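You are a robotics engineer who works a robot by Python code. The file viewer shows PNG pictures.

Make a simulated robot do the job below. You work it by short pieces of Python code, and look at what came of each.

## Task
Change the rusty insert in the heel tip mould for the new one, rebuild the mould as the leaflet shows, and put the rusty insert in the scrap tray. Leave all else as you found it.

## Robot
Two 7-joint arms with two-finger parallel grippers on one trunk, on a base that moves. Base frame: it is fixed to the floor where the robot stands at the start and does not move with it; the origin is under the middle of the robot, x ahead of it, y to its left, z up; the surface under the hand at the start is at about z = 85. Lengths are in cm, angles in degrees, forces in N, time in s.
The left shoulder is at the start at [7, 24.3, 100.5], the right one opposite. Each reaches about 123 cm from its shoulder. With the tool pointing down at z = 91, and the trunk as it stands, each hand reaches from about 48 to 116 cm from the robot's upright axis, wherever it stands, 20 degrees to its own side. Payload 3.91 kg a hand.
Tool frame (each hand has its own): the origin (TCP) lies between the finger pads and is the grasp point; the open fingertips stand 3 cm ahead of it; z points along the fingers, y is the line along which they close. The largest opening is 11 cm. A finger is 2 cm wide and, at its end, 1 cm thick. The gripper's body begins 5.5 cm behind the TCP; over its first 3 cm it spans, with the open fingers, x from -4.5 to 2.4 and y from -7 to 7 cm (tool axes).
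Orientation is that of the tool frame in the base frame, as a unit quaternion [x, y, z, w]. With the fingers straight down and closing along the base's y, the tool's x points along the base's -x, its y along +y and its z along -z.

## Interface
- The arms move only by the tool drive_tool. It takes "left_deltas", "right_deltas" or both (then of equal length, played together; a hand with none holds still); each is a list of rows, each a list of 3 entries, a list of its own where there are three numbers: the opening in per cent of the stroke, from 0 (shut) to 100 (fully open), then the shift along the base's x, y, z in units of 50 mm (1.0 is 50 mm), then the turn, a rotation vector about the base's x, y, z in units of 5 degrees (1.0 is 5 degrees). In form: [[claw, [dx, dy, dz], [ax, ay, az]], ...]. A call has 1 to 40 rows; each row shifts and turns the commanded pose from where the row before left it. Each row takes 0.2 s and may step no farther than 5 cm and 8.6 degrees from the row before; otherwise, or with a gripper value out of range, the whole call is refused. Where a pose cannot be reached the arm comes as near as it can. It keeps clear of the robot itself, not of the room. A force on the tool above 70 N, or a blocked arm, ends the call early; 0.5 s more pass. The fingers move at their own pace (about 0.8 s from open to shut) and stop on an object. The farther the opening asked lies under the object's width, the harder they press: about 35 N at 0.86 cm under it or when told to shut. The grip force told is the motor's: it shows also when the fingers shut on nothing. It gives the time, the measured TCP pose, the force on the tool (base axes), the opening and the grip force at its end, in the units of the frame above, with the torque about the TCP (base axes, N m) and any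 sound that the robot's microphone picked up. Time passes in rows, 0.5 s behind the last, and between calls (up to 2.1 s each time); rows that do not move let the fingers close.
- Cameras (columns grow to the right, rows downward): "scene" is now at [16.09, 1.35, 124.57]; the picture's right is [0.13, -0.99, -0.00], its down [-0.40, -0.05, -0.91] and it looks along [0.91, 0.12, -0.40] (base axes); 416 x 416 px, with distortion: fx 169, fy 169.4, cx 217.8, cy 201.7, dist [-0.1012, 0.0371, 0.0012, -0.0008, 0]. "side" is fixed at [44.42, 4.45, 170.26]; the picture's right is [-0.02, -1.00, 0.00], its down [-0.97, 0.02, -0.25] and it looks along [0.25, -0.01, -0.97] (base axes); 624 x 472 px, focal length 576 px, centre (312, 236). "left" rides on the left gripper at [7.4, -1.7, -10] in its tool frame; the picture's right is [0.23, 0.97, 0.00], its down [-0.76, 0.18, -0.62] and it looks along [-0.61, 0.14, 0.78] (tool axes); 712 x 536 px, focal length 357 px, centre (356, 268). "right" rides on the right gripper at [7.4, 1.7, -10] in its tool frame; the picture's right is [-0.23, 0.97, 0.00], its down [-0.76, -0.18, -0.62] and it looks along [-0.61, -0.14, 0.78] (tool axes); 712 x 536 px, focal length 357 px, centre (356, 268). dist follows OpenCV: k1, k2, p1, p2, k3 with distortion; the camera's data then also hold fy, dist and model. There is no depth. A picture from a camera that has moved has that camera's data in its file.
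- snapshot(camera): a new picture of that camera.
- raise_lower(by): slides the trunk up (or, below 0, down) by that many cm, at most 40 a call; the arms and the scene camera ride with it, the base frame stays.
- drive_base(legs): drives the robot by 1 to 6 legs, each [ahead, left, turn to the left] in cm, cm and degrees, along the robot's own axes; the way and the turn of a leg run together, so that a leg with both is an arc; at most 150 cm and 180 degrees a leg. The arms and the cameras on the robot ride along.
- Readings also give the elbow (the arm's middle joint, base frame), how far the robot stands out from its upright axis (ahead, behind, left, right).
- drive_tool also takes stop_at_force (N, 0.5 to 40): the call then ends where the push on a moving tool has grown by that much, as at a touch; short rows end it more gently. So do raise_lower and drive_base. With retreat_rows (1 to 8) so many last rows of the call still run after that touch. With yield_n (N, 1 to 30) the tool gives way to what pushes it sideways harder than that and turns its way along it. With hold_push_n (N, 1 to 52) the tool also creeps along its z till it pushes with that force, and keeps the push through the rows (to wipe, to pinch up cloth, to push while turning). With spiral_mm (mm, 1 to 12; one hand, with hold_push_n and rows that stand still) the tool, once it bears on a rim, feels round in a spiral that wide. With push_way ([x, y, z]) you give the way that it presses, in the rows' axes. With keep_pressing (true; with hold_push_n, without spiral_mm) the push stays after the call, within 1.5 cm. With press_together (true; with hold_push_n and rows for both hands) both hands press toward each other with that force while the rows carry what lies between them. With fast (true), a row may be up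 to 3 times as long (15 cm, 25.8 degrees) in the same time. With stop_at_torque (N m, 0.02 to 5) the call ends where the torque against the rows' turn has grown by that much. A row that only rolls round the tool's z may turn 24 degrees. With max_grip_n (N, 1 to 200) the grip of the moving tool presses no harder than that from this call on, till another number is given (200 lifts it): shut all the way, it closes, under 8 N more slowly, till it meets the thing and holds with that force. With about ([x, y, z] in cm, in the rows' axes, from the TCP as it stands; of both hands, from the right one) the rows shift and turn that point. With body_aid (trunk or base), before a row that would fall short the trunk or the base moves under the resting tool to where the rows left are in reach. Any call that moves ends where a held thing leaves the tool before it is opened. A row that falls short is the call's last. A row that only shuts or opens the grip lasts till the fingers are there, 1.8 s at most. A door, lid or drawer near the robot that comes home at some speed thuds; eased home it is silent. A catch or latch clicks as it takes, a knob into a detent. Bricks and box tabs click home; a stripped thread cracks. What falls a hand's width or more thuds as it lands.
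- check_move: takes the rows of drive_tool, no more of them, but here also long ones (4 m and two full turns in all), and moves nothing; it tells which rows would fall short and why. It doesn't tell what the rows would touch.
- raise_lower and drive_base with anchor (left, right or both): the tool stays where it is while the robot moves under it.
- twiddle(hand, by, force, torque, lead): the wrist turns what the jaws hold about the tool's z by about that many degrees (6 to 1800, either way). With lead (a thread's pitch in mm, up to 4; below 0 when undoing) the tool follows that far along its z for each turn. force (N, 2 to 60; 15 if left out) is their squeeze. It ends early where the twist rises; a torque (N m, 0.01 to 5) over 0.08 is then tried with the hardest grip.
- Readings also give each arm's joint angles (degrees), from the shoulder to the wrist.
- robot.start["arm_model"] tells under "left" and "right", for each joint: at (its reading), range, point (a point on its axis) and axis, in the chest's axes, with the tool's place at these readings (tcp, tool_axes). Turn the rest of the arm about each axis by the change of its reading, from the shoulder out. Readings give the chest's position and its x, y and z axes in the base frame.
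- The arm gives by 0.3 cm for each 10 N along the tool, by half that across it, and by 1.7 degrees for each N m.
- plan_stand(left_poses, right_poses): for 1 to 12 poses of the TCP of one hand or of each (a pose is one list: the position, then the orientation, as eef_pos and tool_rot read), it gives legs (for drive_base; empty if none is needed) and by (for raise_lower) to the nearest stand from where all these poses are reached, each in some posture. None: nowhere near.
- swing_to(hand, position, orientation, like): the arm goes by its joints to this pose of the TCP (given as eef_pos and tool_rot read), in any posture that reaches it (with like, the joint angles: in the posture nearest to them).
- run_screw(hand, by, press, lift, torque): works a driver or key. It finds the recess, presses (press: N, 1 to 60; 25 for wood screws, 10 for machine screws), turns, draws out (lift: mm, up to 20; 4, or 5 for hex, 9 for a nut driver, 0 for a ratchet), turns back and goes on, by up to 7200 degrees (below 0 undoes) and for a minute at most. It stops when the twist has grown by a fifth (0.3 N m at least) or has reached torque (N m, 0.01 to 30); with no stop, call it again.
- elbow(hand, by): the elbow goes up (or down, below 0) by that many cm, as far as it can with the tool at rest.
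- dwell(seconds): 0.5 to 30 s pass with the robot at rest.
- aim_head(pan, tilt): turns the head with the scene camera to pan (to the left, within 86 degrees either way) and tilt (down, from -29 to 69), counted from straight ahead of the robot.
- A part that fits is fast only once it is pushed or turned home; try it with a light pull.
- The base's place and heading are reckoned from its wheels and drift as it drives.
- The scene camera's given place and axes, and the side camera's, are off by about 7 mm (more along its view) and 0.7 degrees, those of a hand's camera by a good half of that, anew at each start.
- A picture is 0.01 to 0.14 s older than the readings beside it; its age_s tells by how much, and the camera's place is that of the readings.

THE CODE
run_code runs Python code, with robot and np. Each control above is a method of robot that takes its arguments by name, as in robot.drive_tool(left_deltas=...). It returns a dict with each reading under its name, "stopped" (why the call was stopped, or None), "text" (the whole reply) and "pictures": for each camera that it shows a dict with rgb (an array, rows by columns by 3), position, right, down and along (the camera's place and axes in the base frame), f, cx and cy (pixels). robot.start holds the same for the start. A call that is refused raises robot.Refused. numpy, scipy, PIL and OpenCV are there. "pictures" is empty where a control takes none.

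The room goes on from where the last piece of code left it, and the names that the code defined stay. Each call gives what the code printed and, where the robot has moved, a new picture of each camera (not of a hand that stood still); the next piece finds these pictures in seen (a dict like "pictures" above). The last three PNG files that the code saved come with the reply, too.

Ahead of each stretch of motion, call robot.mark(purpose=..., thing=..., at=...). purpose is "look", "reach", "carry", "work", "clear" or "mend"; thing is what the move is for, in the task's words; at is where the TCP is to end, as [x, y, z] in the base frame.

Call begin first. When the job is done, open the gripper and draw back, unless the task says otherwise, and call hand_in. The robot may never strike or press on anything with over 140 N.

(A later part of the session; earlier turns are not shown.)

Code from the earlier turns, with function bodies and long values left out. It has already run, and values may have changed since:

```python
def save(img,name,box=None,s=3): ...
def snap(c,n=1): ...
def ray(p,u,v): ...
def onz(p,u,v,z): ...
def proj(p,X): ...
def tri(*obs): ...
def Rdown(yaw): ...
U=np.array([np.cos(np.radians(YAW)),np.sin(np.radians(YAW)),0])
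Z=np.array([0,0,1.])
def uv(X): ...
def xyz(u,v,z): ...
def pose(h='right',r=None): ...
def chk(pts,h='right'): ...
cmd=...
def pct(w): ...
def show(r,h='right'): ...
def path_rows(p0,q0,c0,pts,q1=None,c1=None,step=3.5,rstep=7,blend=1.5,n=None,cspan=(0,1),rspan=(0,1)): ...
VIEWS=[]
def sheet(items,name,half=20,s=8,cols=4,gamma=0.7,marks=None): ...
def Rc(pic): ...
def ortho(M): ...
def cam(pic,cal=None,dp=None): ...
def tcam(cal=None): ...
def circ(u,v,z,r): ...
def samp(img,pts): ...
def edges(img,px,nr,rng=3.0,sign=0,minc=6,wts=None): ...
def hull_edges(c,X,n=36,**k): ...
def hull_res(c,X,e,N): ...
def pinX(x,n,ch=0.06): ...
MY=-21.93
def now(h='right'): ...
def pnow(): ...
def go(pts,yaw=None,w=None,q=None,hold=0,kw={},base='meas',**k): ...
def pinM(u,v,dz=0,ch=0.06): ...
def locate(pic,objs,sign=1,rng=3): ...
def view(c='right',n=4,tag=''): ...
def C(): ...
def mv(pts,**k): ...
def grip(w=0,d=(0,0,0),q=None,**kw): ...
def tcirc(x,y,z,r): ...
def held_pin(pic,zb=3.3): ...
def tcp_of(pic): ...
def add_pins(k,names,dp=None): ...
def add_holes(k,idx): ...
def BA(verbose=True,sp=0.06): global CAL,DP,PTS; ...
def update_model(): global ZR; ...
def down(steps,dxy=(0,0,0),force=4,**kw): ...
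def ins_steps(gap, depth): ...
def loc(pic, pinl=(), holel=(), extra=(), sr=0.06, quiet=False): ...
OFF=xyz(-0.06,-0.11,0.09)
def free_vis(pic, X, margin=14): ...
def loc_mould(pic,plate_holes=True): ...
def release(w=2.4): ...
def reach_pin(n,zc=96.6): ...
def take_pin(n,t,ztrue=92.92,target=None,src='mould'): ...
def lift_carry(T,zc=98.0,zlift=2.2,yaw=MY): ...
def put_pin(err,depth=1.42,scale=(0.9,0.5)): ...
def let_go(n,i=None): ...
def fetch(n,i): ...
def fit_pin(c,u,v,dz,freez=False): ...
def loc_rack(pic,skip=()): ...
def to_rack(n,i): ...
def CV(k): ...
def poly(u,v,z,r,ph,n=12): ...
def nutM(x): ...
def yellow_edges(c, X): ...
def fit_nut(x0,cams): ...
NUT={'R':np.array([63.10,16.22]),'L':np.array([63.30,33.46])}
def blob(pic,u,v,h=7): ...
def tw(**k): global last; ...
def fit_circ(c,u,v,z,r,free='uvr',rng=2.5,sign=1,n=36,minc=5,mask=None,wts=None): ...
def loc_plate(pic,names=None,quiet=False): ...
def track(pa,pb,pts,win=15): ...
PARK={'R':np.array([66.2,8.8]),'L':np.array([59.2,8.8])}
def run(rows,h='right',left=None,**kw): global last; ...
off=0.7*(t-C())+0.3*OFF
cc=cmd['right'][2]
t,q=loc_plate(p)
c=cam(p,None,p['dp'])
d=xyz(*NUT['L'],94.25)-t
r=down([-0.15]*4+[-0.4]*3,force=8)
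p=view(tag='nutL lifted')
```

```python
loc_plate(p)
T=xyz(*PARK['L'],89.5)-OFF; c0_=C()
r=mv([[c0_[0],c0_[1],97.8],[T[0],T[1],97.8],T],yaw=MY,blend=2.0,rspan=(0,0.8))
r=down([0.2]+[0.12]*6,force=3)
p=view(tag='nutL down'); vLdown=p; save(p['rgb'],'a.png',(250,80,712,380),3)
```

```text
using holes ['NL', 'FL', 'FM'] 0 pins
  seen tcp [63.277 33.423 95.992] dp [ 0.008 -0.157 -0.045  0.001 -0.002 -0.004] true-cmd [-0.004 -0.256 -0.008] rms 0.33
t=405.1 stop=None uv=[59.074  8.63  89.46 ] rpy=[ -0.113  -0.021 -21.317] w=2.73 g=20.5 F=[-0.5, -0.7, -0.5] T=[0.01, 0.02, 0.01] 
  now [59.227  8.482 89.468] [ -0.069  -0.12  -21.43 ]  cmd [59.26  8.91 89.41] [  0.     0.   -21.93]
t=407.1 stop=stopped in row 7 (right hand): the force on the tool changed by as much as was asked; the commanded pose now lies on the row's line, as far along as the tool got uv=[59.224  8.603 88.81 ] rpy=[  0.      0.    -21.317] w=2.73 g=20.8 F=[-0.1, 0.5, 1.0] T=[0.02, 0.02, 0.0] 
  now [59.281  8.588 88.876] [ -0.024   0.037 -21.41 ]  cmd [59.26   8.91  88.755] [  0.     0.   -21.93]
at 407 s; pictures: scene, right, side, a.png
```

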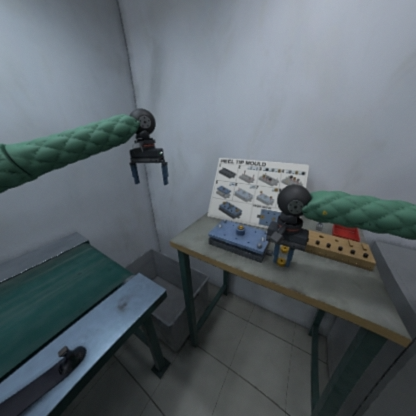

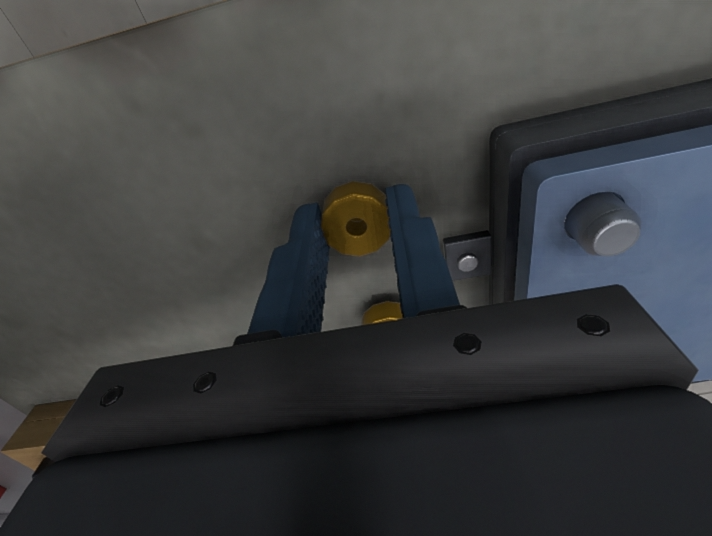

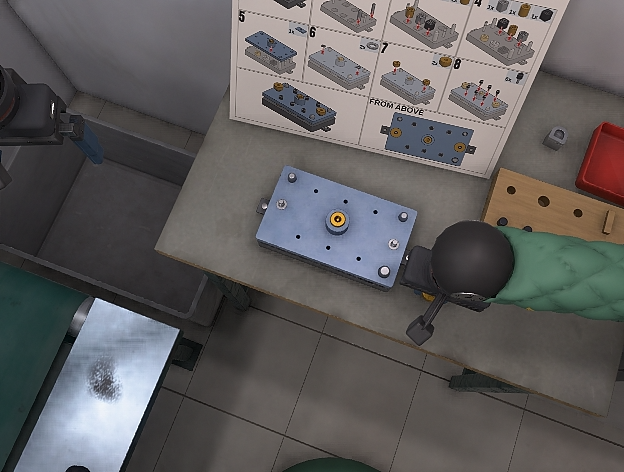

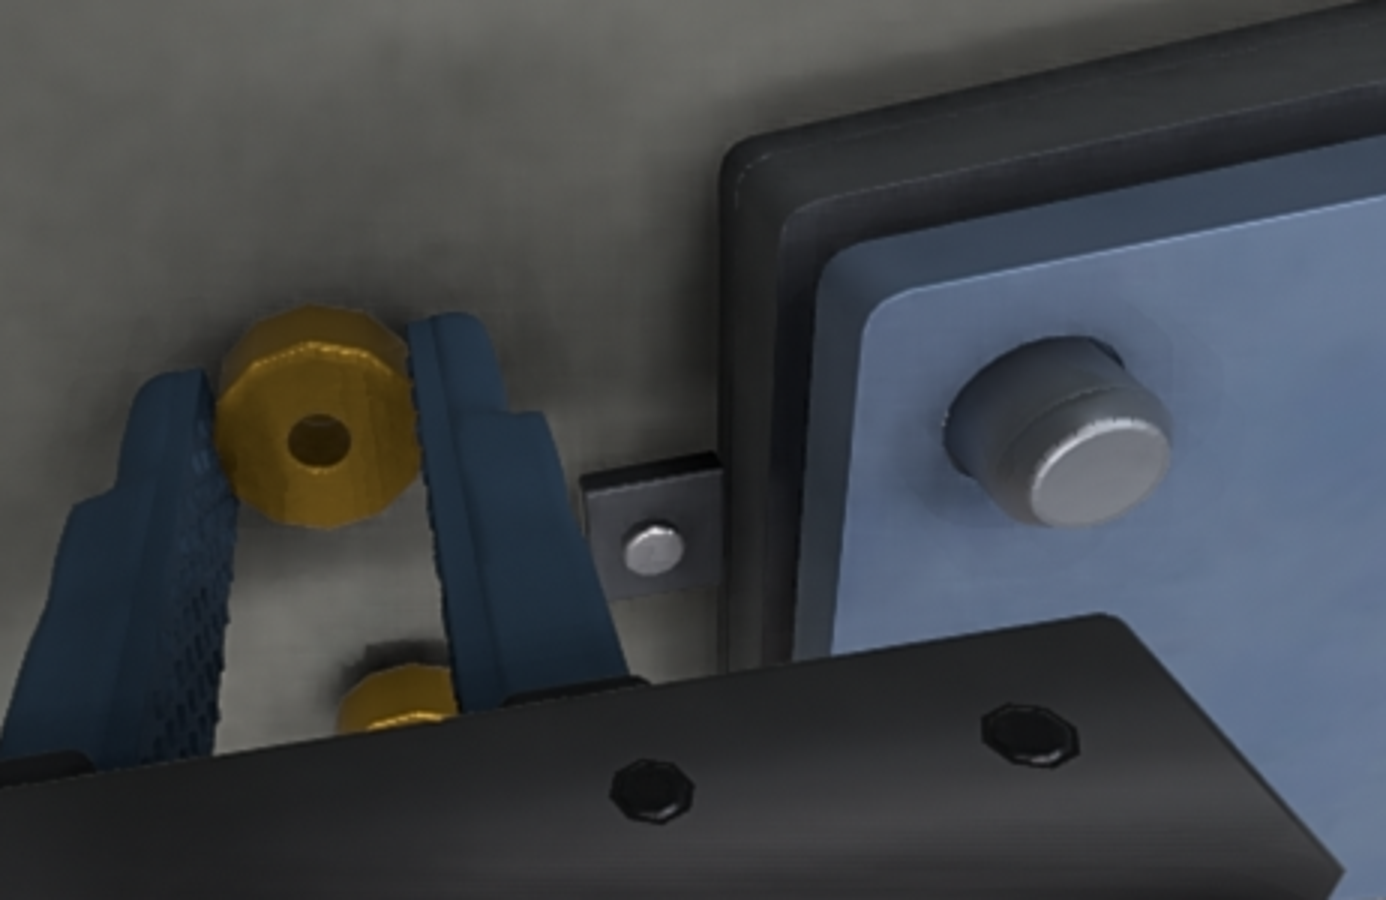

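```python
def rebase(t,q=None):
    cmd['right'][0]=np.array(t)-OFF
    if q is not None: cmd['right'][1]=q
cmd['right'][0]=C()+xyz(0.04,-0.17,-0.02); cmd['right'][1]=Rdown(MY+0.5)
tag={pv['tag']:k for k,pv in enumerate(VIEWS)}
k=tag['nutR down']; sheet([(VIEWS[k],608,132,'washer')],'a.png',half=48,s=10,gamma=.8)
ka,kb,kc=tag['over h5'],tag['over h2'],tag['rel h5']
sheet([(VIEWS[ka],434,260,ka),(VIEWS[kb],258,295,kb),(VIEWS[kb],198,304,kb),(VIEWS[0],148,259,0),(VIEWS[0],100,254,0),(VIEWS[kc],368,300,kc)],'b.png',half=36,s=6,cols=3,gamma=.8)
```

```text
at 407 s; pictures: a.png, b.png
```

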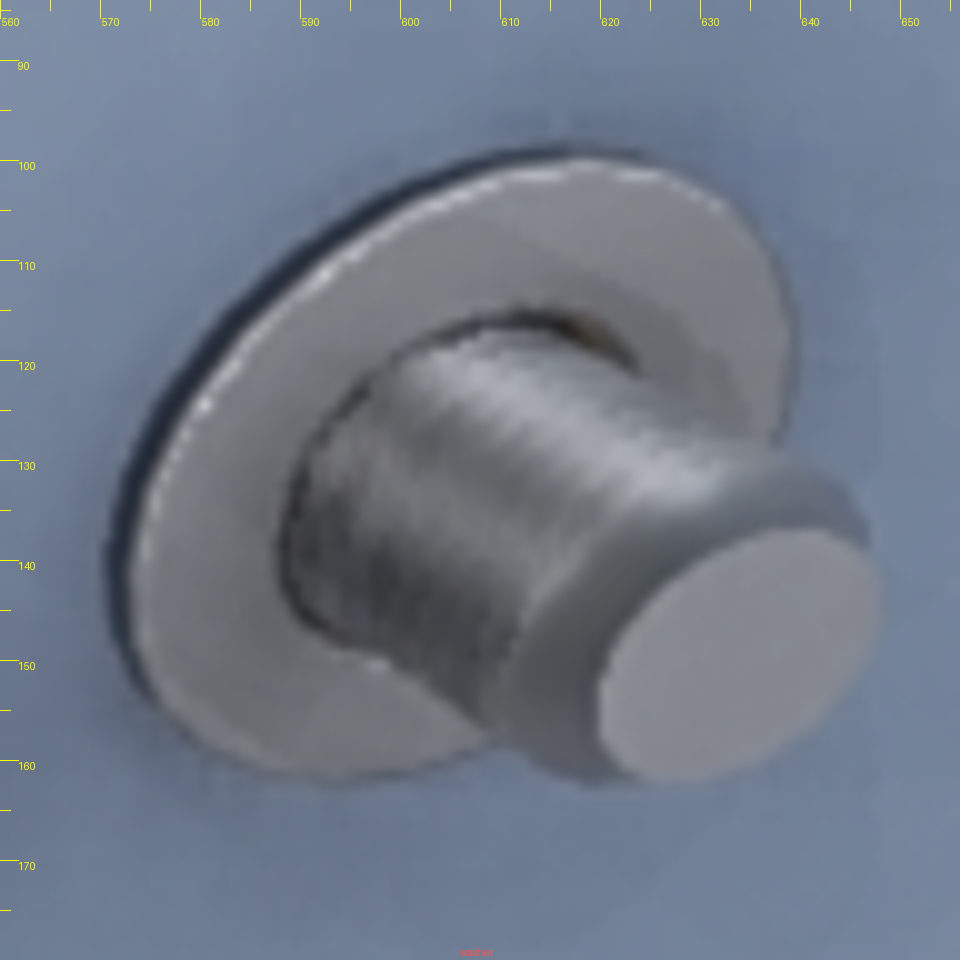

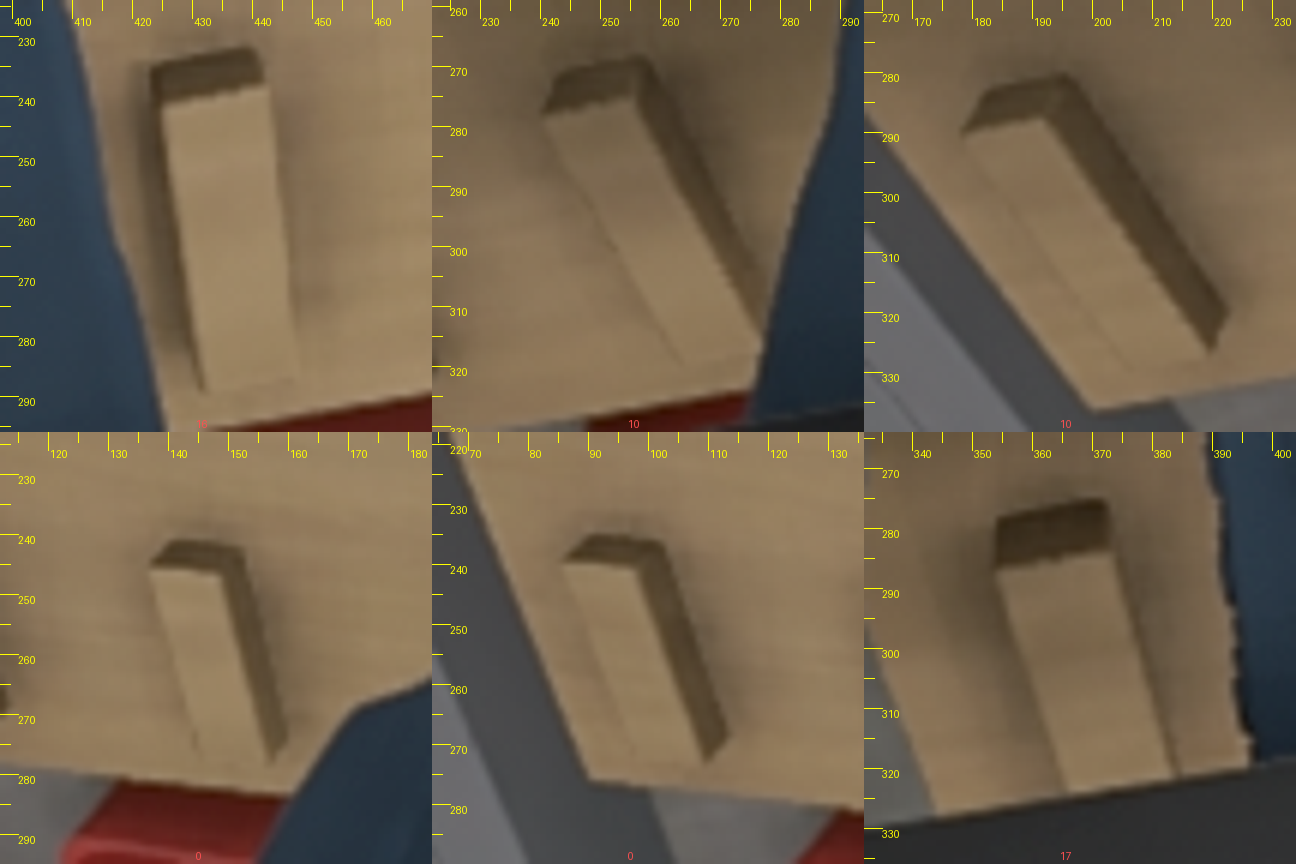

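```python
for nm,obs in dict(A_fl=[(ka,425,241.5),(kb,240.2,278.3),(0,136.8,245.3)],A_fr=[(ka,442.3,238),(kb,255.3,274.8),(0,148.7,246.7)],A_br=[(ka,448,287),(0,157.3,278.3)],
                   B_fl=[(kb,178,290.2),(0,85.7,239.3),(kc,353.8,287)],B_fr=[(kb,192,287.2),(0,98.2,240.5),(kc,373.2,283.5)],B_br=[(kb,220,326.7),(0,110,273.3)]).items():
    X,e=tri(*[(CV(k_),a,b) for k_,a,b in obs]); print(nm,uv(X),e.max())
k=tag['nutR down']; c=cam(VIEWS[k])
x,rms,n=fit_circ(c,*uv(onz(c,606,131,89.8))[:2],89.8,.8,sign=-1,rng=3,mask=lambda e,N:(N[:,0]+N[:,1])<0.2); print(x,rms)
print('side',[uv(onz(c,583.3,115.3,z)) for z in(89.65,89.7)],uv(onz(c,585,117.3,89.8)))
print('stud top',[uv(onz(c,634,149.3,z)) for z in(90.9,91.0,91.1)], np.linalg.norm(onz(c,623,160,91)-onz(c,644,138,91)))
robot.mark(purpose='clear',thing='left nut on the bench',at=list(C()+Z*5))
release(4.0)
T=xyz(*NUT['R'],94.6)-OFF
robot.mark(purpose='reach',thing='right washer',at=list(xyz(*NUT['R'],92.7)))
c_=C(); r=mv([[c_[0],c_[1],96.3],[T[0],T[1],96.3],T],blend=1.6,yaw=MY,w=2.5,cspan=(0.4,1),step=2.5)
p=view(tag='over washR'); t,q=loc_plate(p)
save(p['rgb'],'a.png',(250,100,500,300),5)
```

```text
A_fl [ 75.556 -12.894  88.928] 0.019853819702925116
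A_fr [ 75.576 -11.963  88.891] 0.027230025667874466
A_br [ 79.121 -11.979  88.877] 0.021445949131256404
B_fl [ 75.508 -16.889  88.938] 0.013165603374303107
B_fr [ 75.475 -15.91   88.973] 0.017171923299972663
B_br [ 78.831 -15.793  89.138] 0.0011217287367591502
[63.204 16.275 89.8    0.78 ] 0.11143216279088908
side [array([62.679, 15.74 , 89.65 ]), array([62.659, 15.714, 89.7  ])] [62.68 15.71 89.8 ]
stud top [array([63.275, 16.366, 90.9  ]), array([63.221, 16.298, 91.   ]), array([63.168, 16.231, 91.1  ])] 0.5729964672039164
t=407.6 stop=None uv=[59.233  8.746 88.79 ] rpy=[ -0.112  -0.022 -21.901] w=4.03 g=0.2 F=[-0.1, -0.4, 0.1] T=[0.01, -0.02, 0.0] {'left_mean force': [-0.25, -0.04, -0.14], 'right_mean force': [-0.17, 0.24, 0.2]}
t=410.2 stop=None uv=[62.927 16.337 94.46 ] rpy=[ -0.022   0.112 -22.013] w=2.48 g=0.1 F=[0.7, 0.0, -0.3] T=[0.0, -0.01, -0.01] 
  now [63.08  16.207 94.555] [ -0.014   0.115 -21.948]  cmd [63.14 16.33 94.51] [  0.     0.   -21.93]
  using holes ['NR', 'NM', 'NL', 'FL', 'FM'] 0 pins
  seen tcp [62.965 16.304 94.543] dp [-0.024  0.043  0.035  0.006 -0.05  -0.012] true-cmd [-0.175 -0.026  0.033] rms 0.43
at 410 s; pictures: scene, right, side, a.png
```

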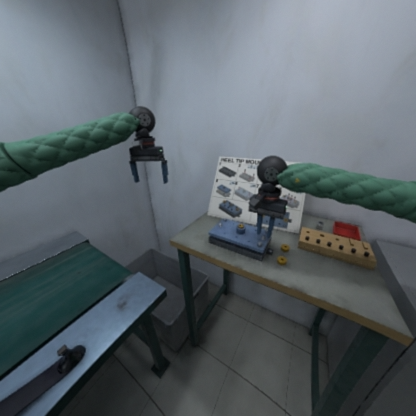

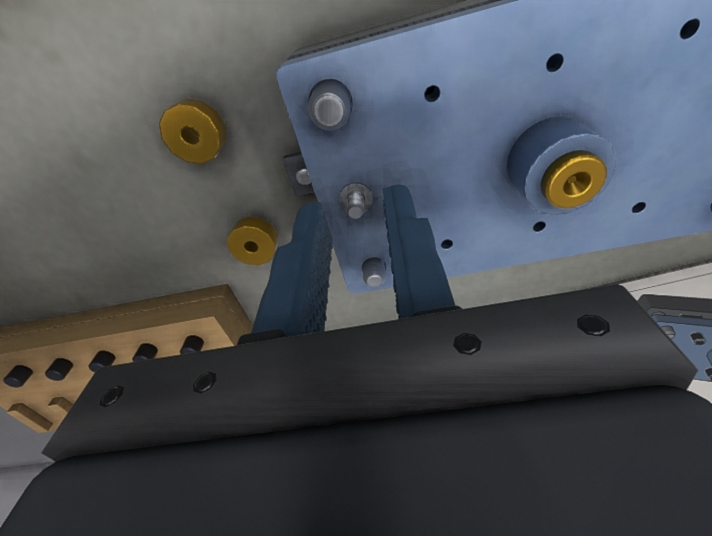

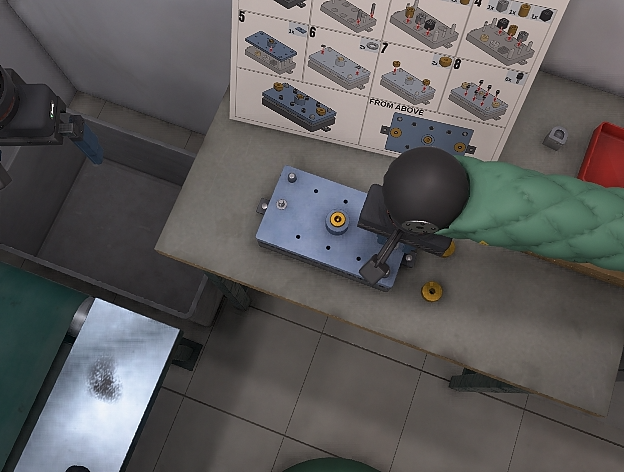

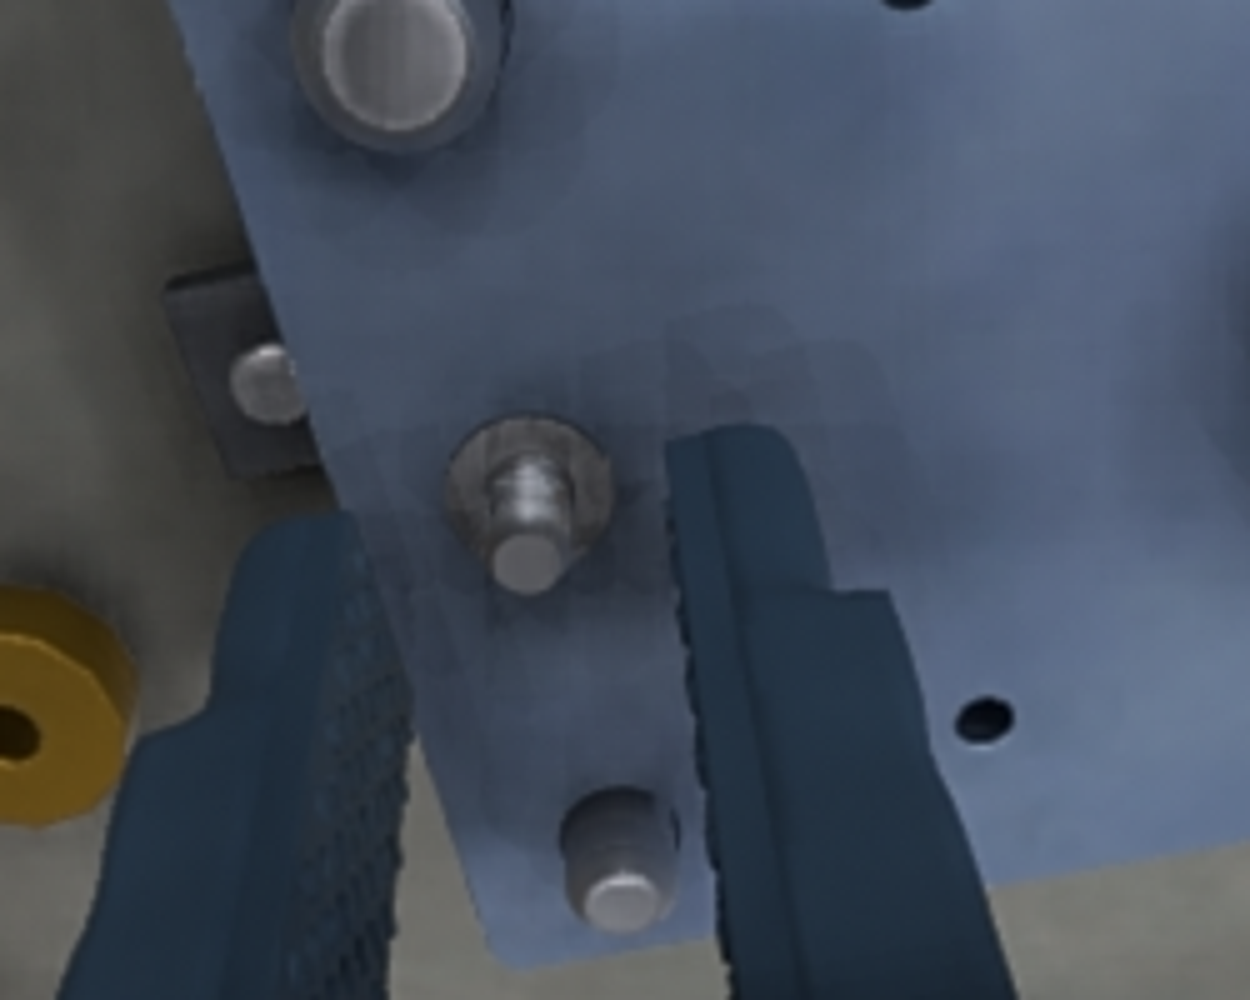

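```python
RIB={'R':np.array([77.35,-12.44]),'L':np.array([77.3,-16.40])}; ZRIB=88.92
c=cam(p,None,p['dp']); print('stud',uv(onz(c,355.3,212.5,91.1)))
d=xyz(*NUT['R'],0)-t; d[2]=0
r=down([0.5,0.5,0.4,0.2]+[0.08]*7,dxy=d*0.9,force=2.5)
p=view(tag='touch R'); t,q=loc_plate(p)
save(p['rgb'],'a.png',(280,150,440,280),7)
```

```text
stud [63.07  16.233 91.1  ]
t=412.6 stop=stopped in row 9 (right hand): the force on the tool changed by as much as was asked; the commanded pose now lies on the row's line, as far along as the tool got uv=[63.217 16.118 92.75 ] rpy=[ -0.022   0.112 -22.013] w=2.48 g=0.1 F=[-0.1, -0.2, 1.7] T=[-0.03, 0.03, 0.01] 
  now [63.236 16.162 92.755] [ -0.037   0.049 -21.959]  cmd [63.243 16.255 92.662] [  0.     0.   -21.93]
  using holes ['NR', 'NM', 'FL', 'FM'] 0 pins
  seen tcp [63.16  16.156 92.798] dp [-0.056  0.039  0.046  0.013 -0.017  0.2  ] true-cmd [-0.083 -0.098  0.137] rms 0.71
at 413 s; pictures: scene, right, side, a.png
```

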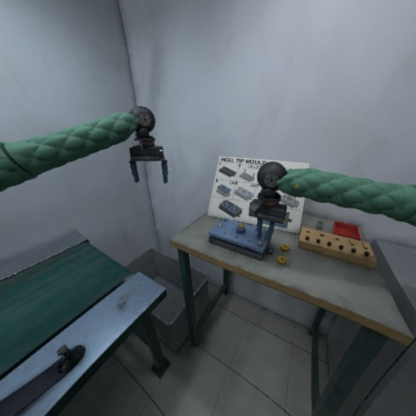

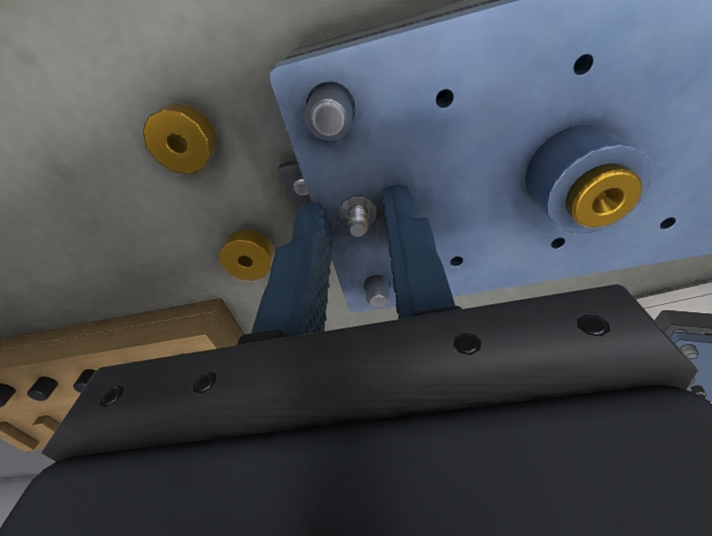

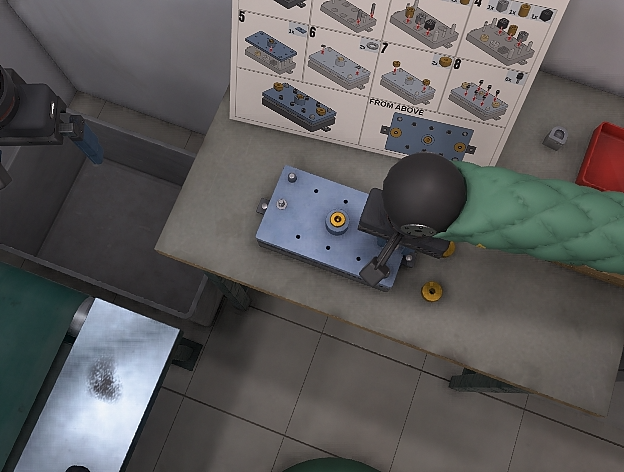

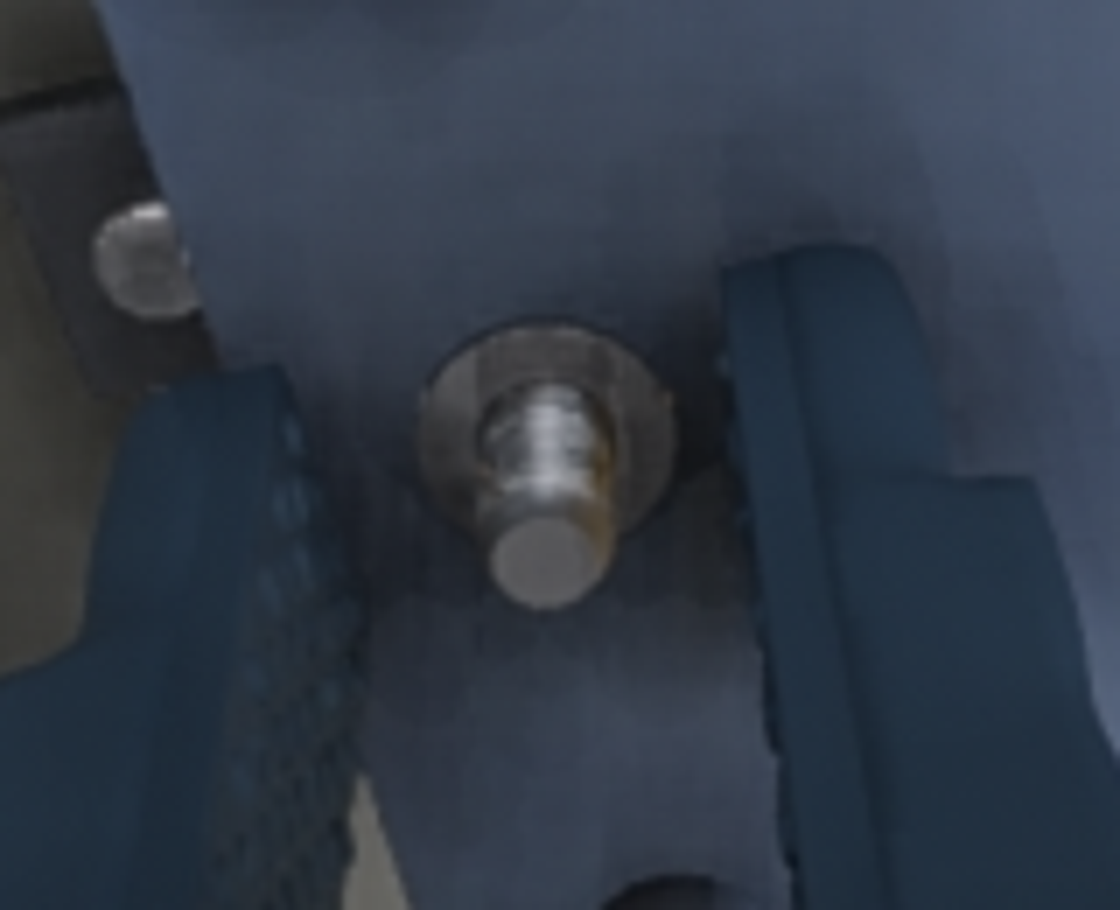

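```python
c=cam(p,None,p['dp']); sx=onz(c,358.3,230.4,91.1); print(uv(sx))
d=sx-t; d[2]=0; print(uv(d))
r=grip(0,d=d*0.9,max_grip_n=15)
p=view(tag='grip washR'); save(p['rgb'],'a.png',(280,150,440,280),7)
if 1.3<r['right_width']<1.7:
    robot.mark(purpose='carry',thing='right washer to the rack',at=list(xyz(*RIB['R'],92.05)))
    r=down([-0.15]*2+[-0.3]*6,force=6)
    p=view(tag='lift washR'); save(p['rgb'],'b.png',(280,150,440,280),7)
```

```text
[63.13  16.243 91.1  ]
[-0.03   0.087  0.   ]
t=413.8 stop=None uv=[63.048 16.385 92.72 ] rpy=[ -0.068  -0.247 -22.26 ] w=1.43 g=14.0 F=[-1.0, -0.9, 1.3] T=[-0.03, -0.01, -0.02] 
t=415.9 stop=None uv=[63.057 16.28  94.88 ] rpy=[ -0.068  -0.247 -22.26 ] w=1.43 g=13.2 F=[0.3, 0.7, 0.2] T=[-0.02, 0.01, 0.01] 
  now [63.15  16.215 94.771] [ -0.106  -0.215 -22.336]  cmd [63.216 16.333 94.762] [  0.     0.   -21.93]
at 416 s; pictures: scene, right, side, a.png, b.png
```

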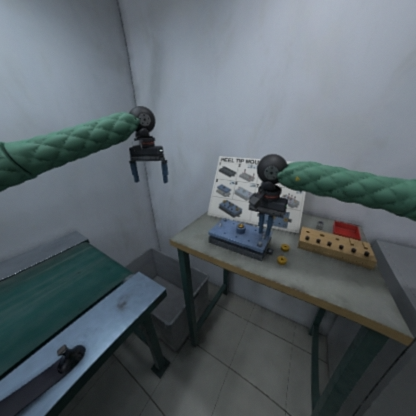

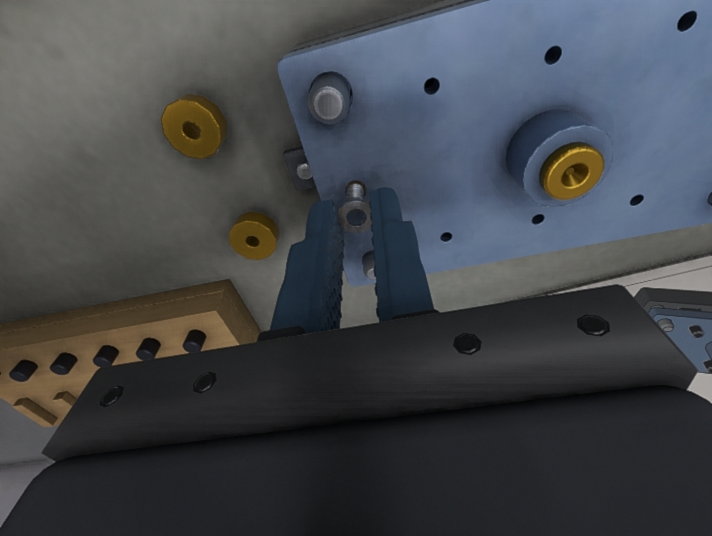

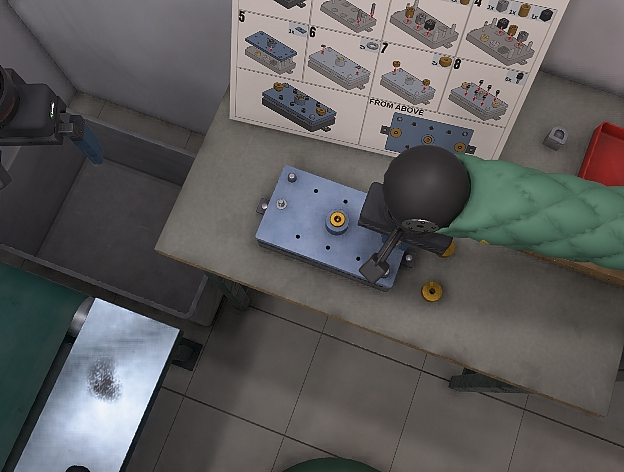

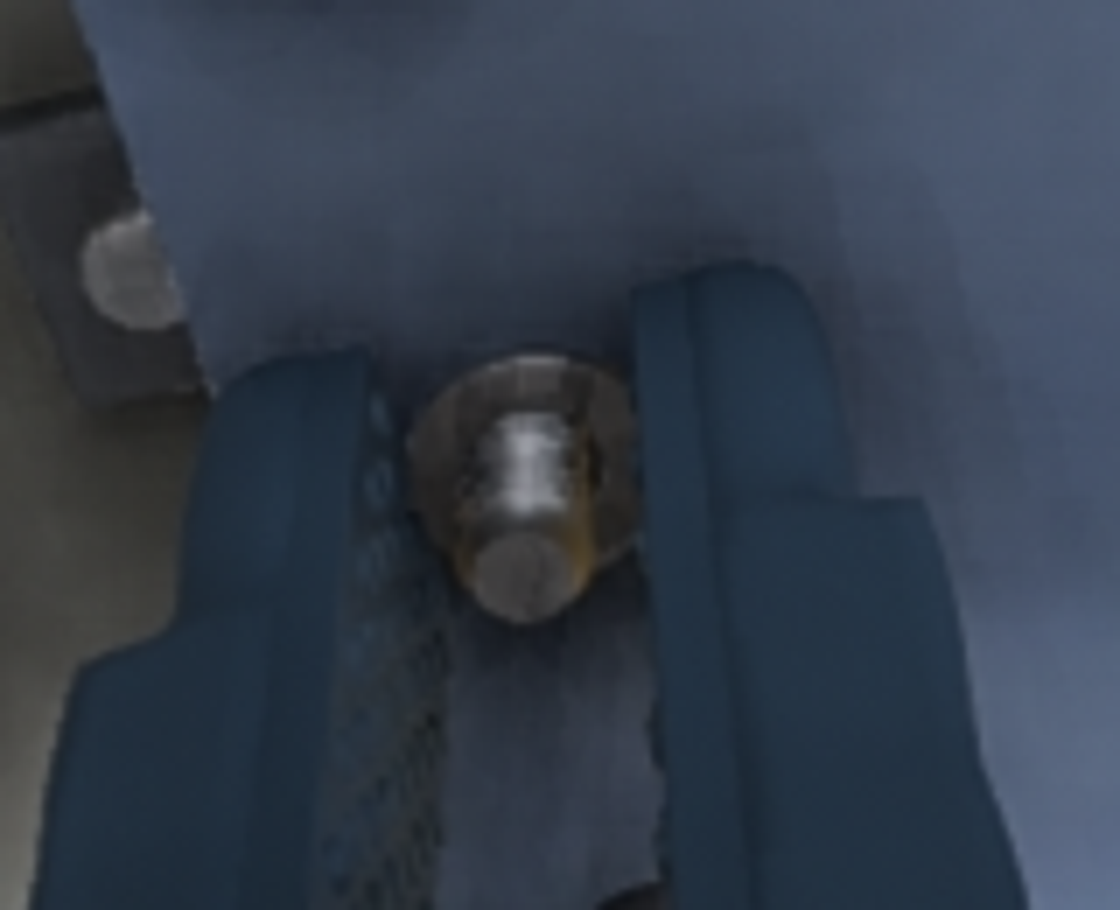

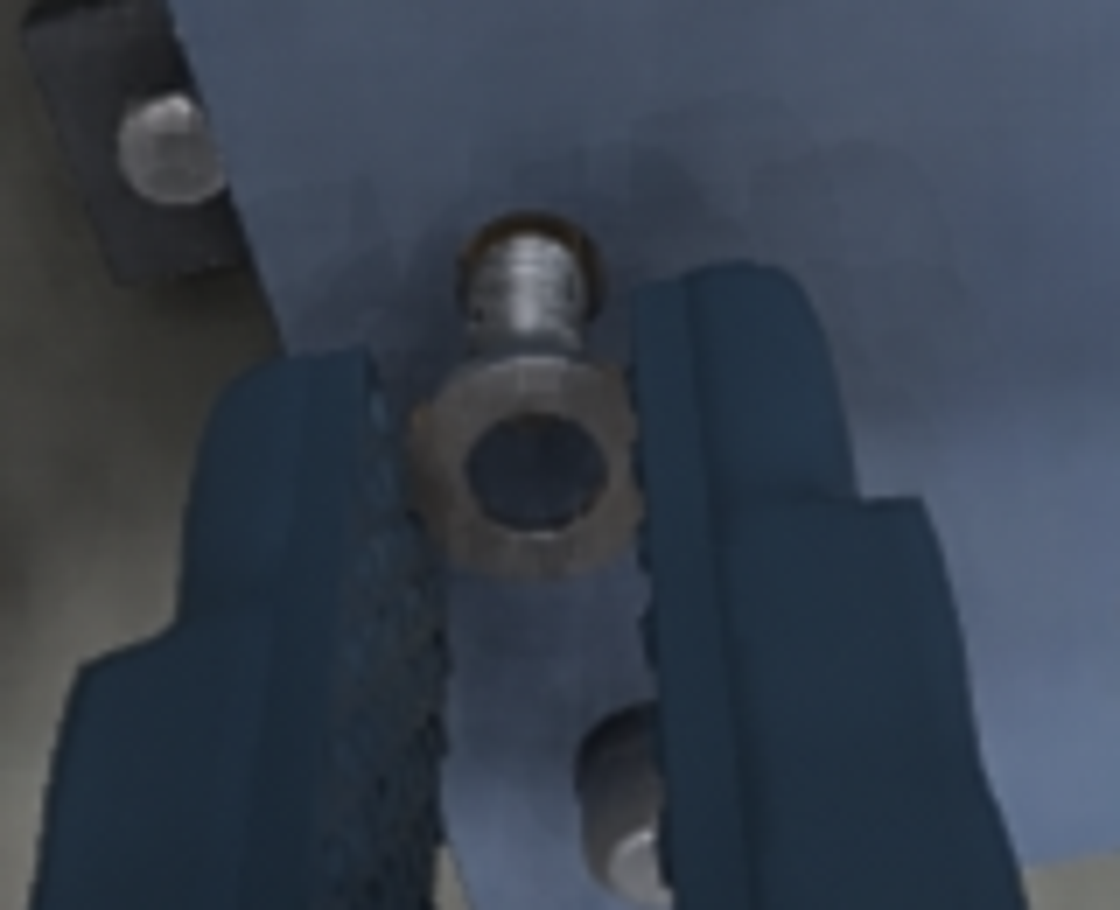

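```python
def held_ring(pic,px,z):
    o,d=ray(tcam(),*px); return o+d*(z-o[2])/d[2]
print(held_ring(p,(356.8,217.4),2.9))
T=xyz(*RIB['R'],92.9)-OFF-U*0.03
c_=C(); r=mv([[c_[0],c_[1],96],[T[0],T[1],96],T],blend=1.5,step=3.0)
p=view(tag='over ribA'); t,q=loc_rack(p)
save(p['rgb'],'a.png',(250,120,470,300),6)
```

```text
[-0.059  0.008  2.9  ]
t=420.4 stop=None uv=[ 77.22  -12.378  93.08 ] rpy=[  0.      0.    -22.148] w=1.43 g=12.9 F=[0.1, -0.3, -0.3] T=[0.01, -0.05, 0.01] 
  now [ 77.136 -12.384  92.952] [  0.032  -0.099 -22.247]  cmd [ 77.38 -12.33  92.81] [  0.     0.   -21.93]
  using 4 pins 0 holes
  seen tcp [ 77.119 -12.474  92.813] dp [-0.089 -0.065 -0.203 -0.003 -0.009  0.004] true-cmd [-0.261 -0.144  0.003] rms 0.99
at 420 s; pictures: scene, right, side, a.png
```

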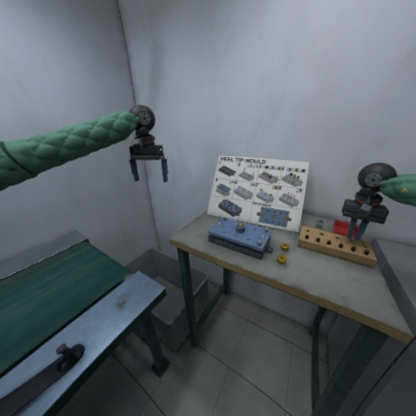

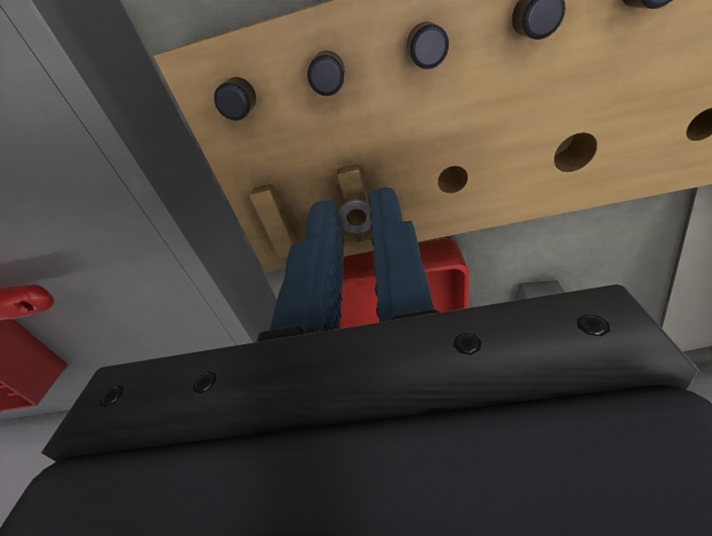

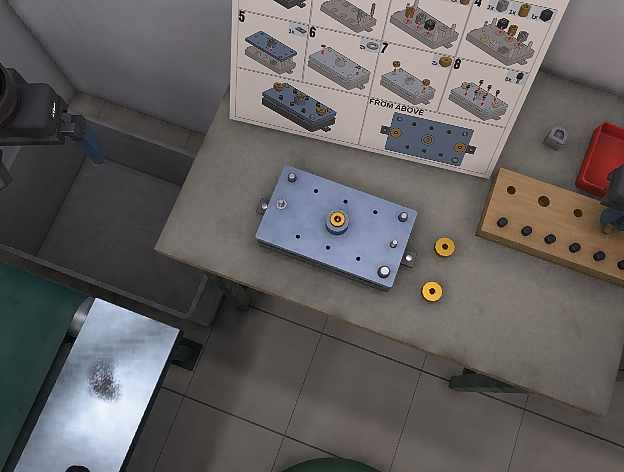

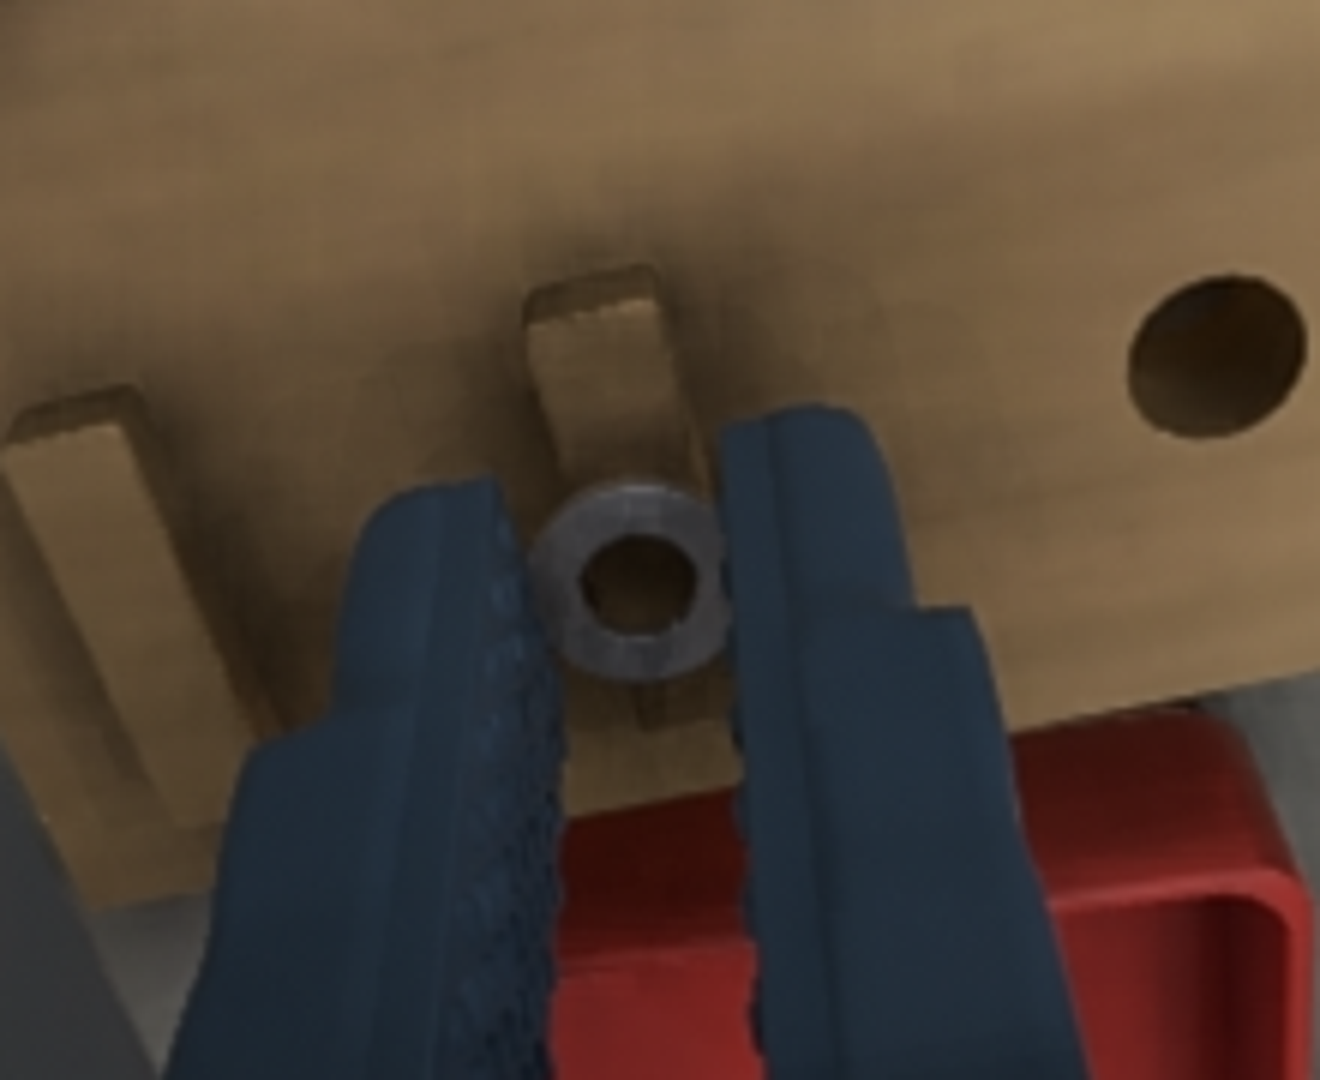

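```python
c=cam(p,None,p['dp']); a,b=uv(onz(c,338.3,174,ZRIB)),uv(onz(c,360,169.7,ZRIB)); print(a,b,(a+b)/2)
dv=(a[1]+b[1])/2-0.02-uv(t)[1]; print(dv)
r=down([0.3,0.25]+[0.08]*7,dxy=xyz(0.1,dv,0),force=1.8)
p=view(tag='on ribA'); loc_rack(p); save(p['rgb'],'a.png',(280,150,440,280),7)
```

```text
[ 75.511 -12.845  88.92 ] [ 75.553 -11.91   88.92 ] [ 75.532 -12.378  88.92 ]
0.07609098862644181
t=422.4 stop=stopped in row 7 (right hand): the force on the tool changed by as much as was asked; the commanded pose now lies on the row's line, as far along as the tool got uv=[ 77.434 -12.294  92.11 ] rpy=[  0.044  -0.225 -22.26 ] w=1.43 g=13.2 F=[-0.1, -0.2, 1.7] T=[-0.02, -0.03, 0.05] 
  now [ 77.32  -12.426  92.113] [ -0.045  -0.164 -22.239]  cmd [ 77.48  -12.254  92.02 ] [  0.     0.   -21.93]
  using 3 pins 0 holes
  seen tcp [ 77.232 -12.477  92.031] dp [-0.179 -0.056 -0.08  -0.009 -0.006 -0.018] true-cmd [-0.248 -0.223  0.011] rms 1.06
at 422 s; pictures: scene, right, side, a.png
```

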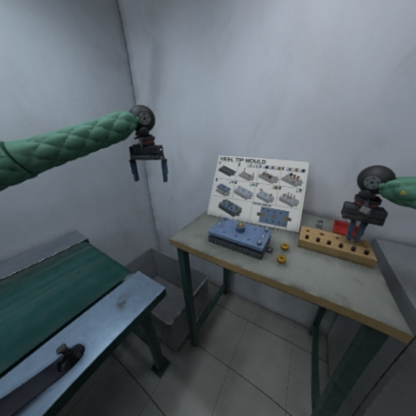

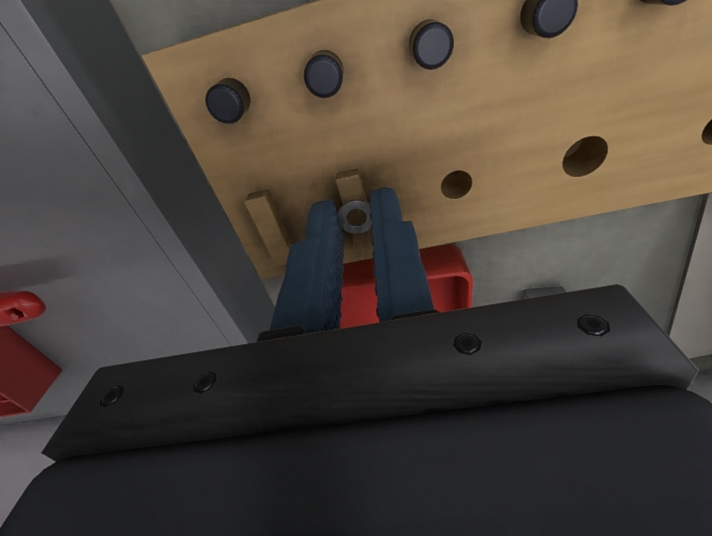

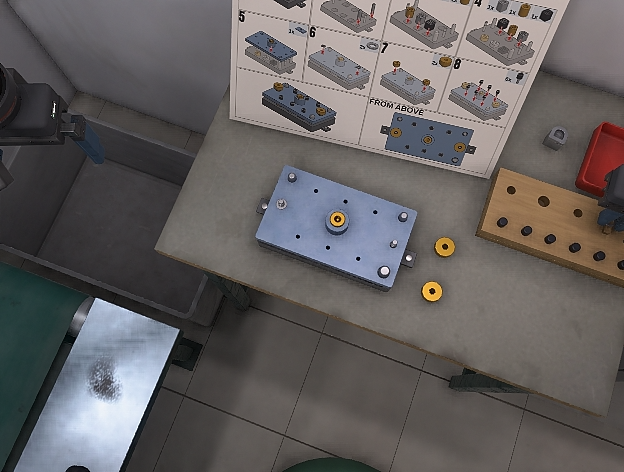

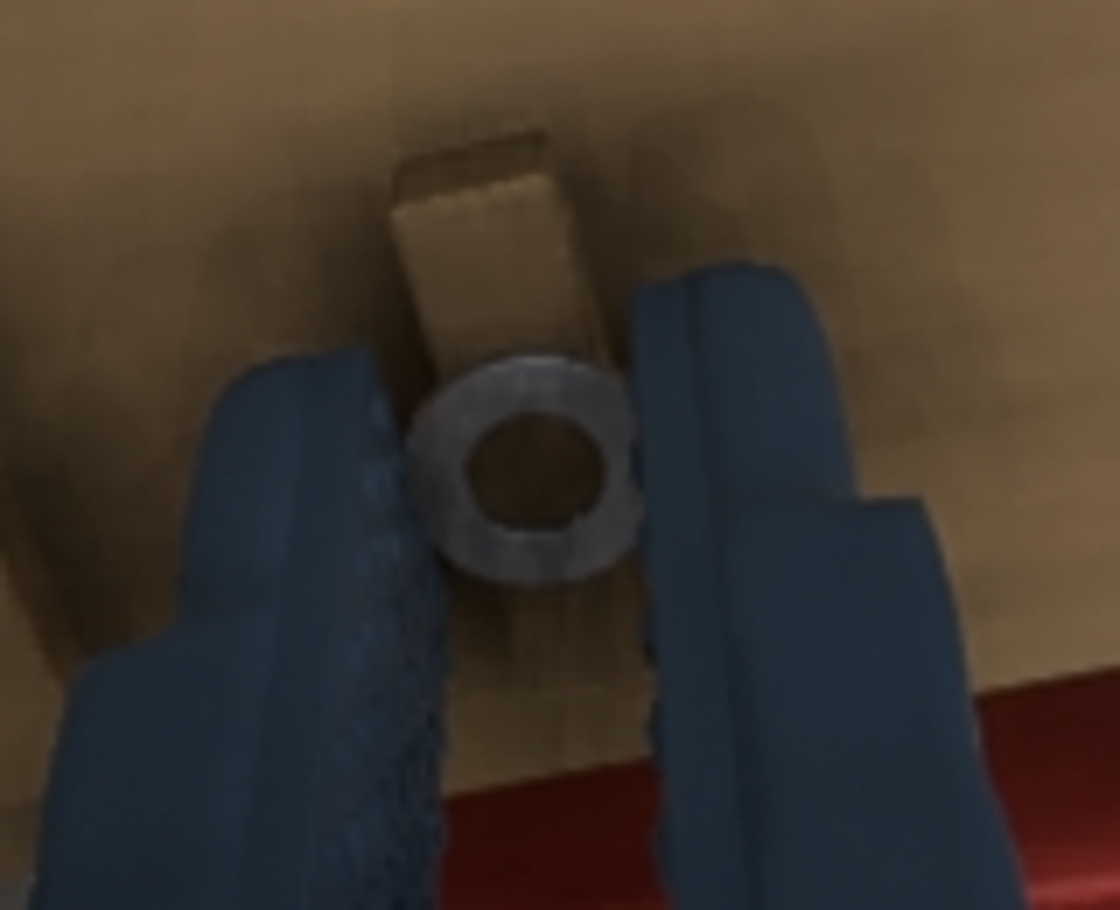

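```python
robot.mark(purpose='clear',thing='right washer on the rib',at=list(C()+Z*3))
release(2.5)
p=view(tag='rel ribA'); save(p['rgb'],'a.png',(280,150,440,280),7)
T=xyz(*NUT['L'],94.6)-OFF
robot.mark(purpose='reach',thing='left washer',at=list(xyz(*NUT['L'],92.75)))
c_=C(); r=mv([[c_[0],c_[1],96.8],xyz(68,5,96.8),[T[0],T[1],96.8],T],blend=2.0,yaw=MY)
p=view(tag='over washL'); t,q=loc_plate(p)
save(p['rgb'],'b.png',(250,100,500,300),5)
```

```text
t=423.0 stop=None uv=[ 77.425 -12.297  92.08 ] rpy=[  0.022  -0.112 -22.26 ] w=2.56 g=0.1 F=[-0.7, 0.4, -0.4] T=[0.02, -0.02, -0.03] {'left_mean force': [0.03, 0.03, -0.45], 'right_mean force': [0.04, -0.38, 0.41]}
t=428.5 stop=None uv=[63.216 33.334 94.45 ] rpy=[ -0.09   -0.135 -22.26 ] w=2.56 g=0.1 F=[-0.4, 0.7, 0.2] T=[0.03, -0.01, 0.01] 
  now [63.157 33.31  94.485] [  0.014  -0.197 -22.21 ]  cmd [63.33  33.535 94.51 ] [  0.     0.   -21.93]
  using holes ['NR', 'NM', 'NL', 'FR', 'FM'] 0 pins
  seen tcp [63.203 33.293 94.554] dp [ 0.005 -0.034  0.086 -0.023  0.008  0.112] true-cmd [-0.127 -0.242  0.044] rms 0.44
at 428 s; pictures: scene, right, side, a.png, b.png
```

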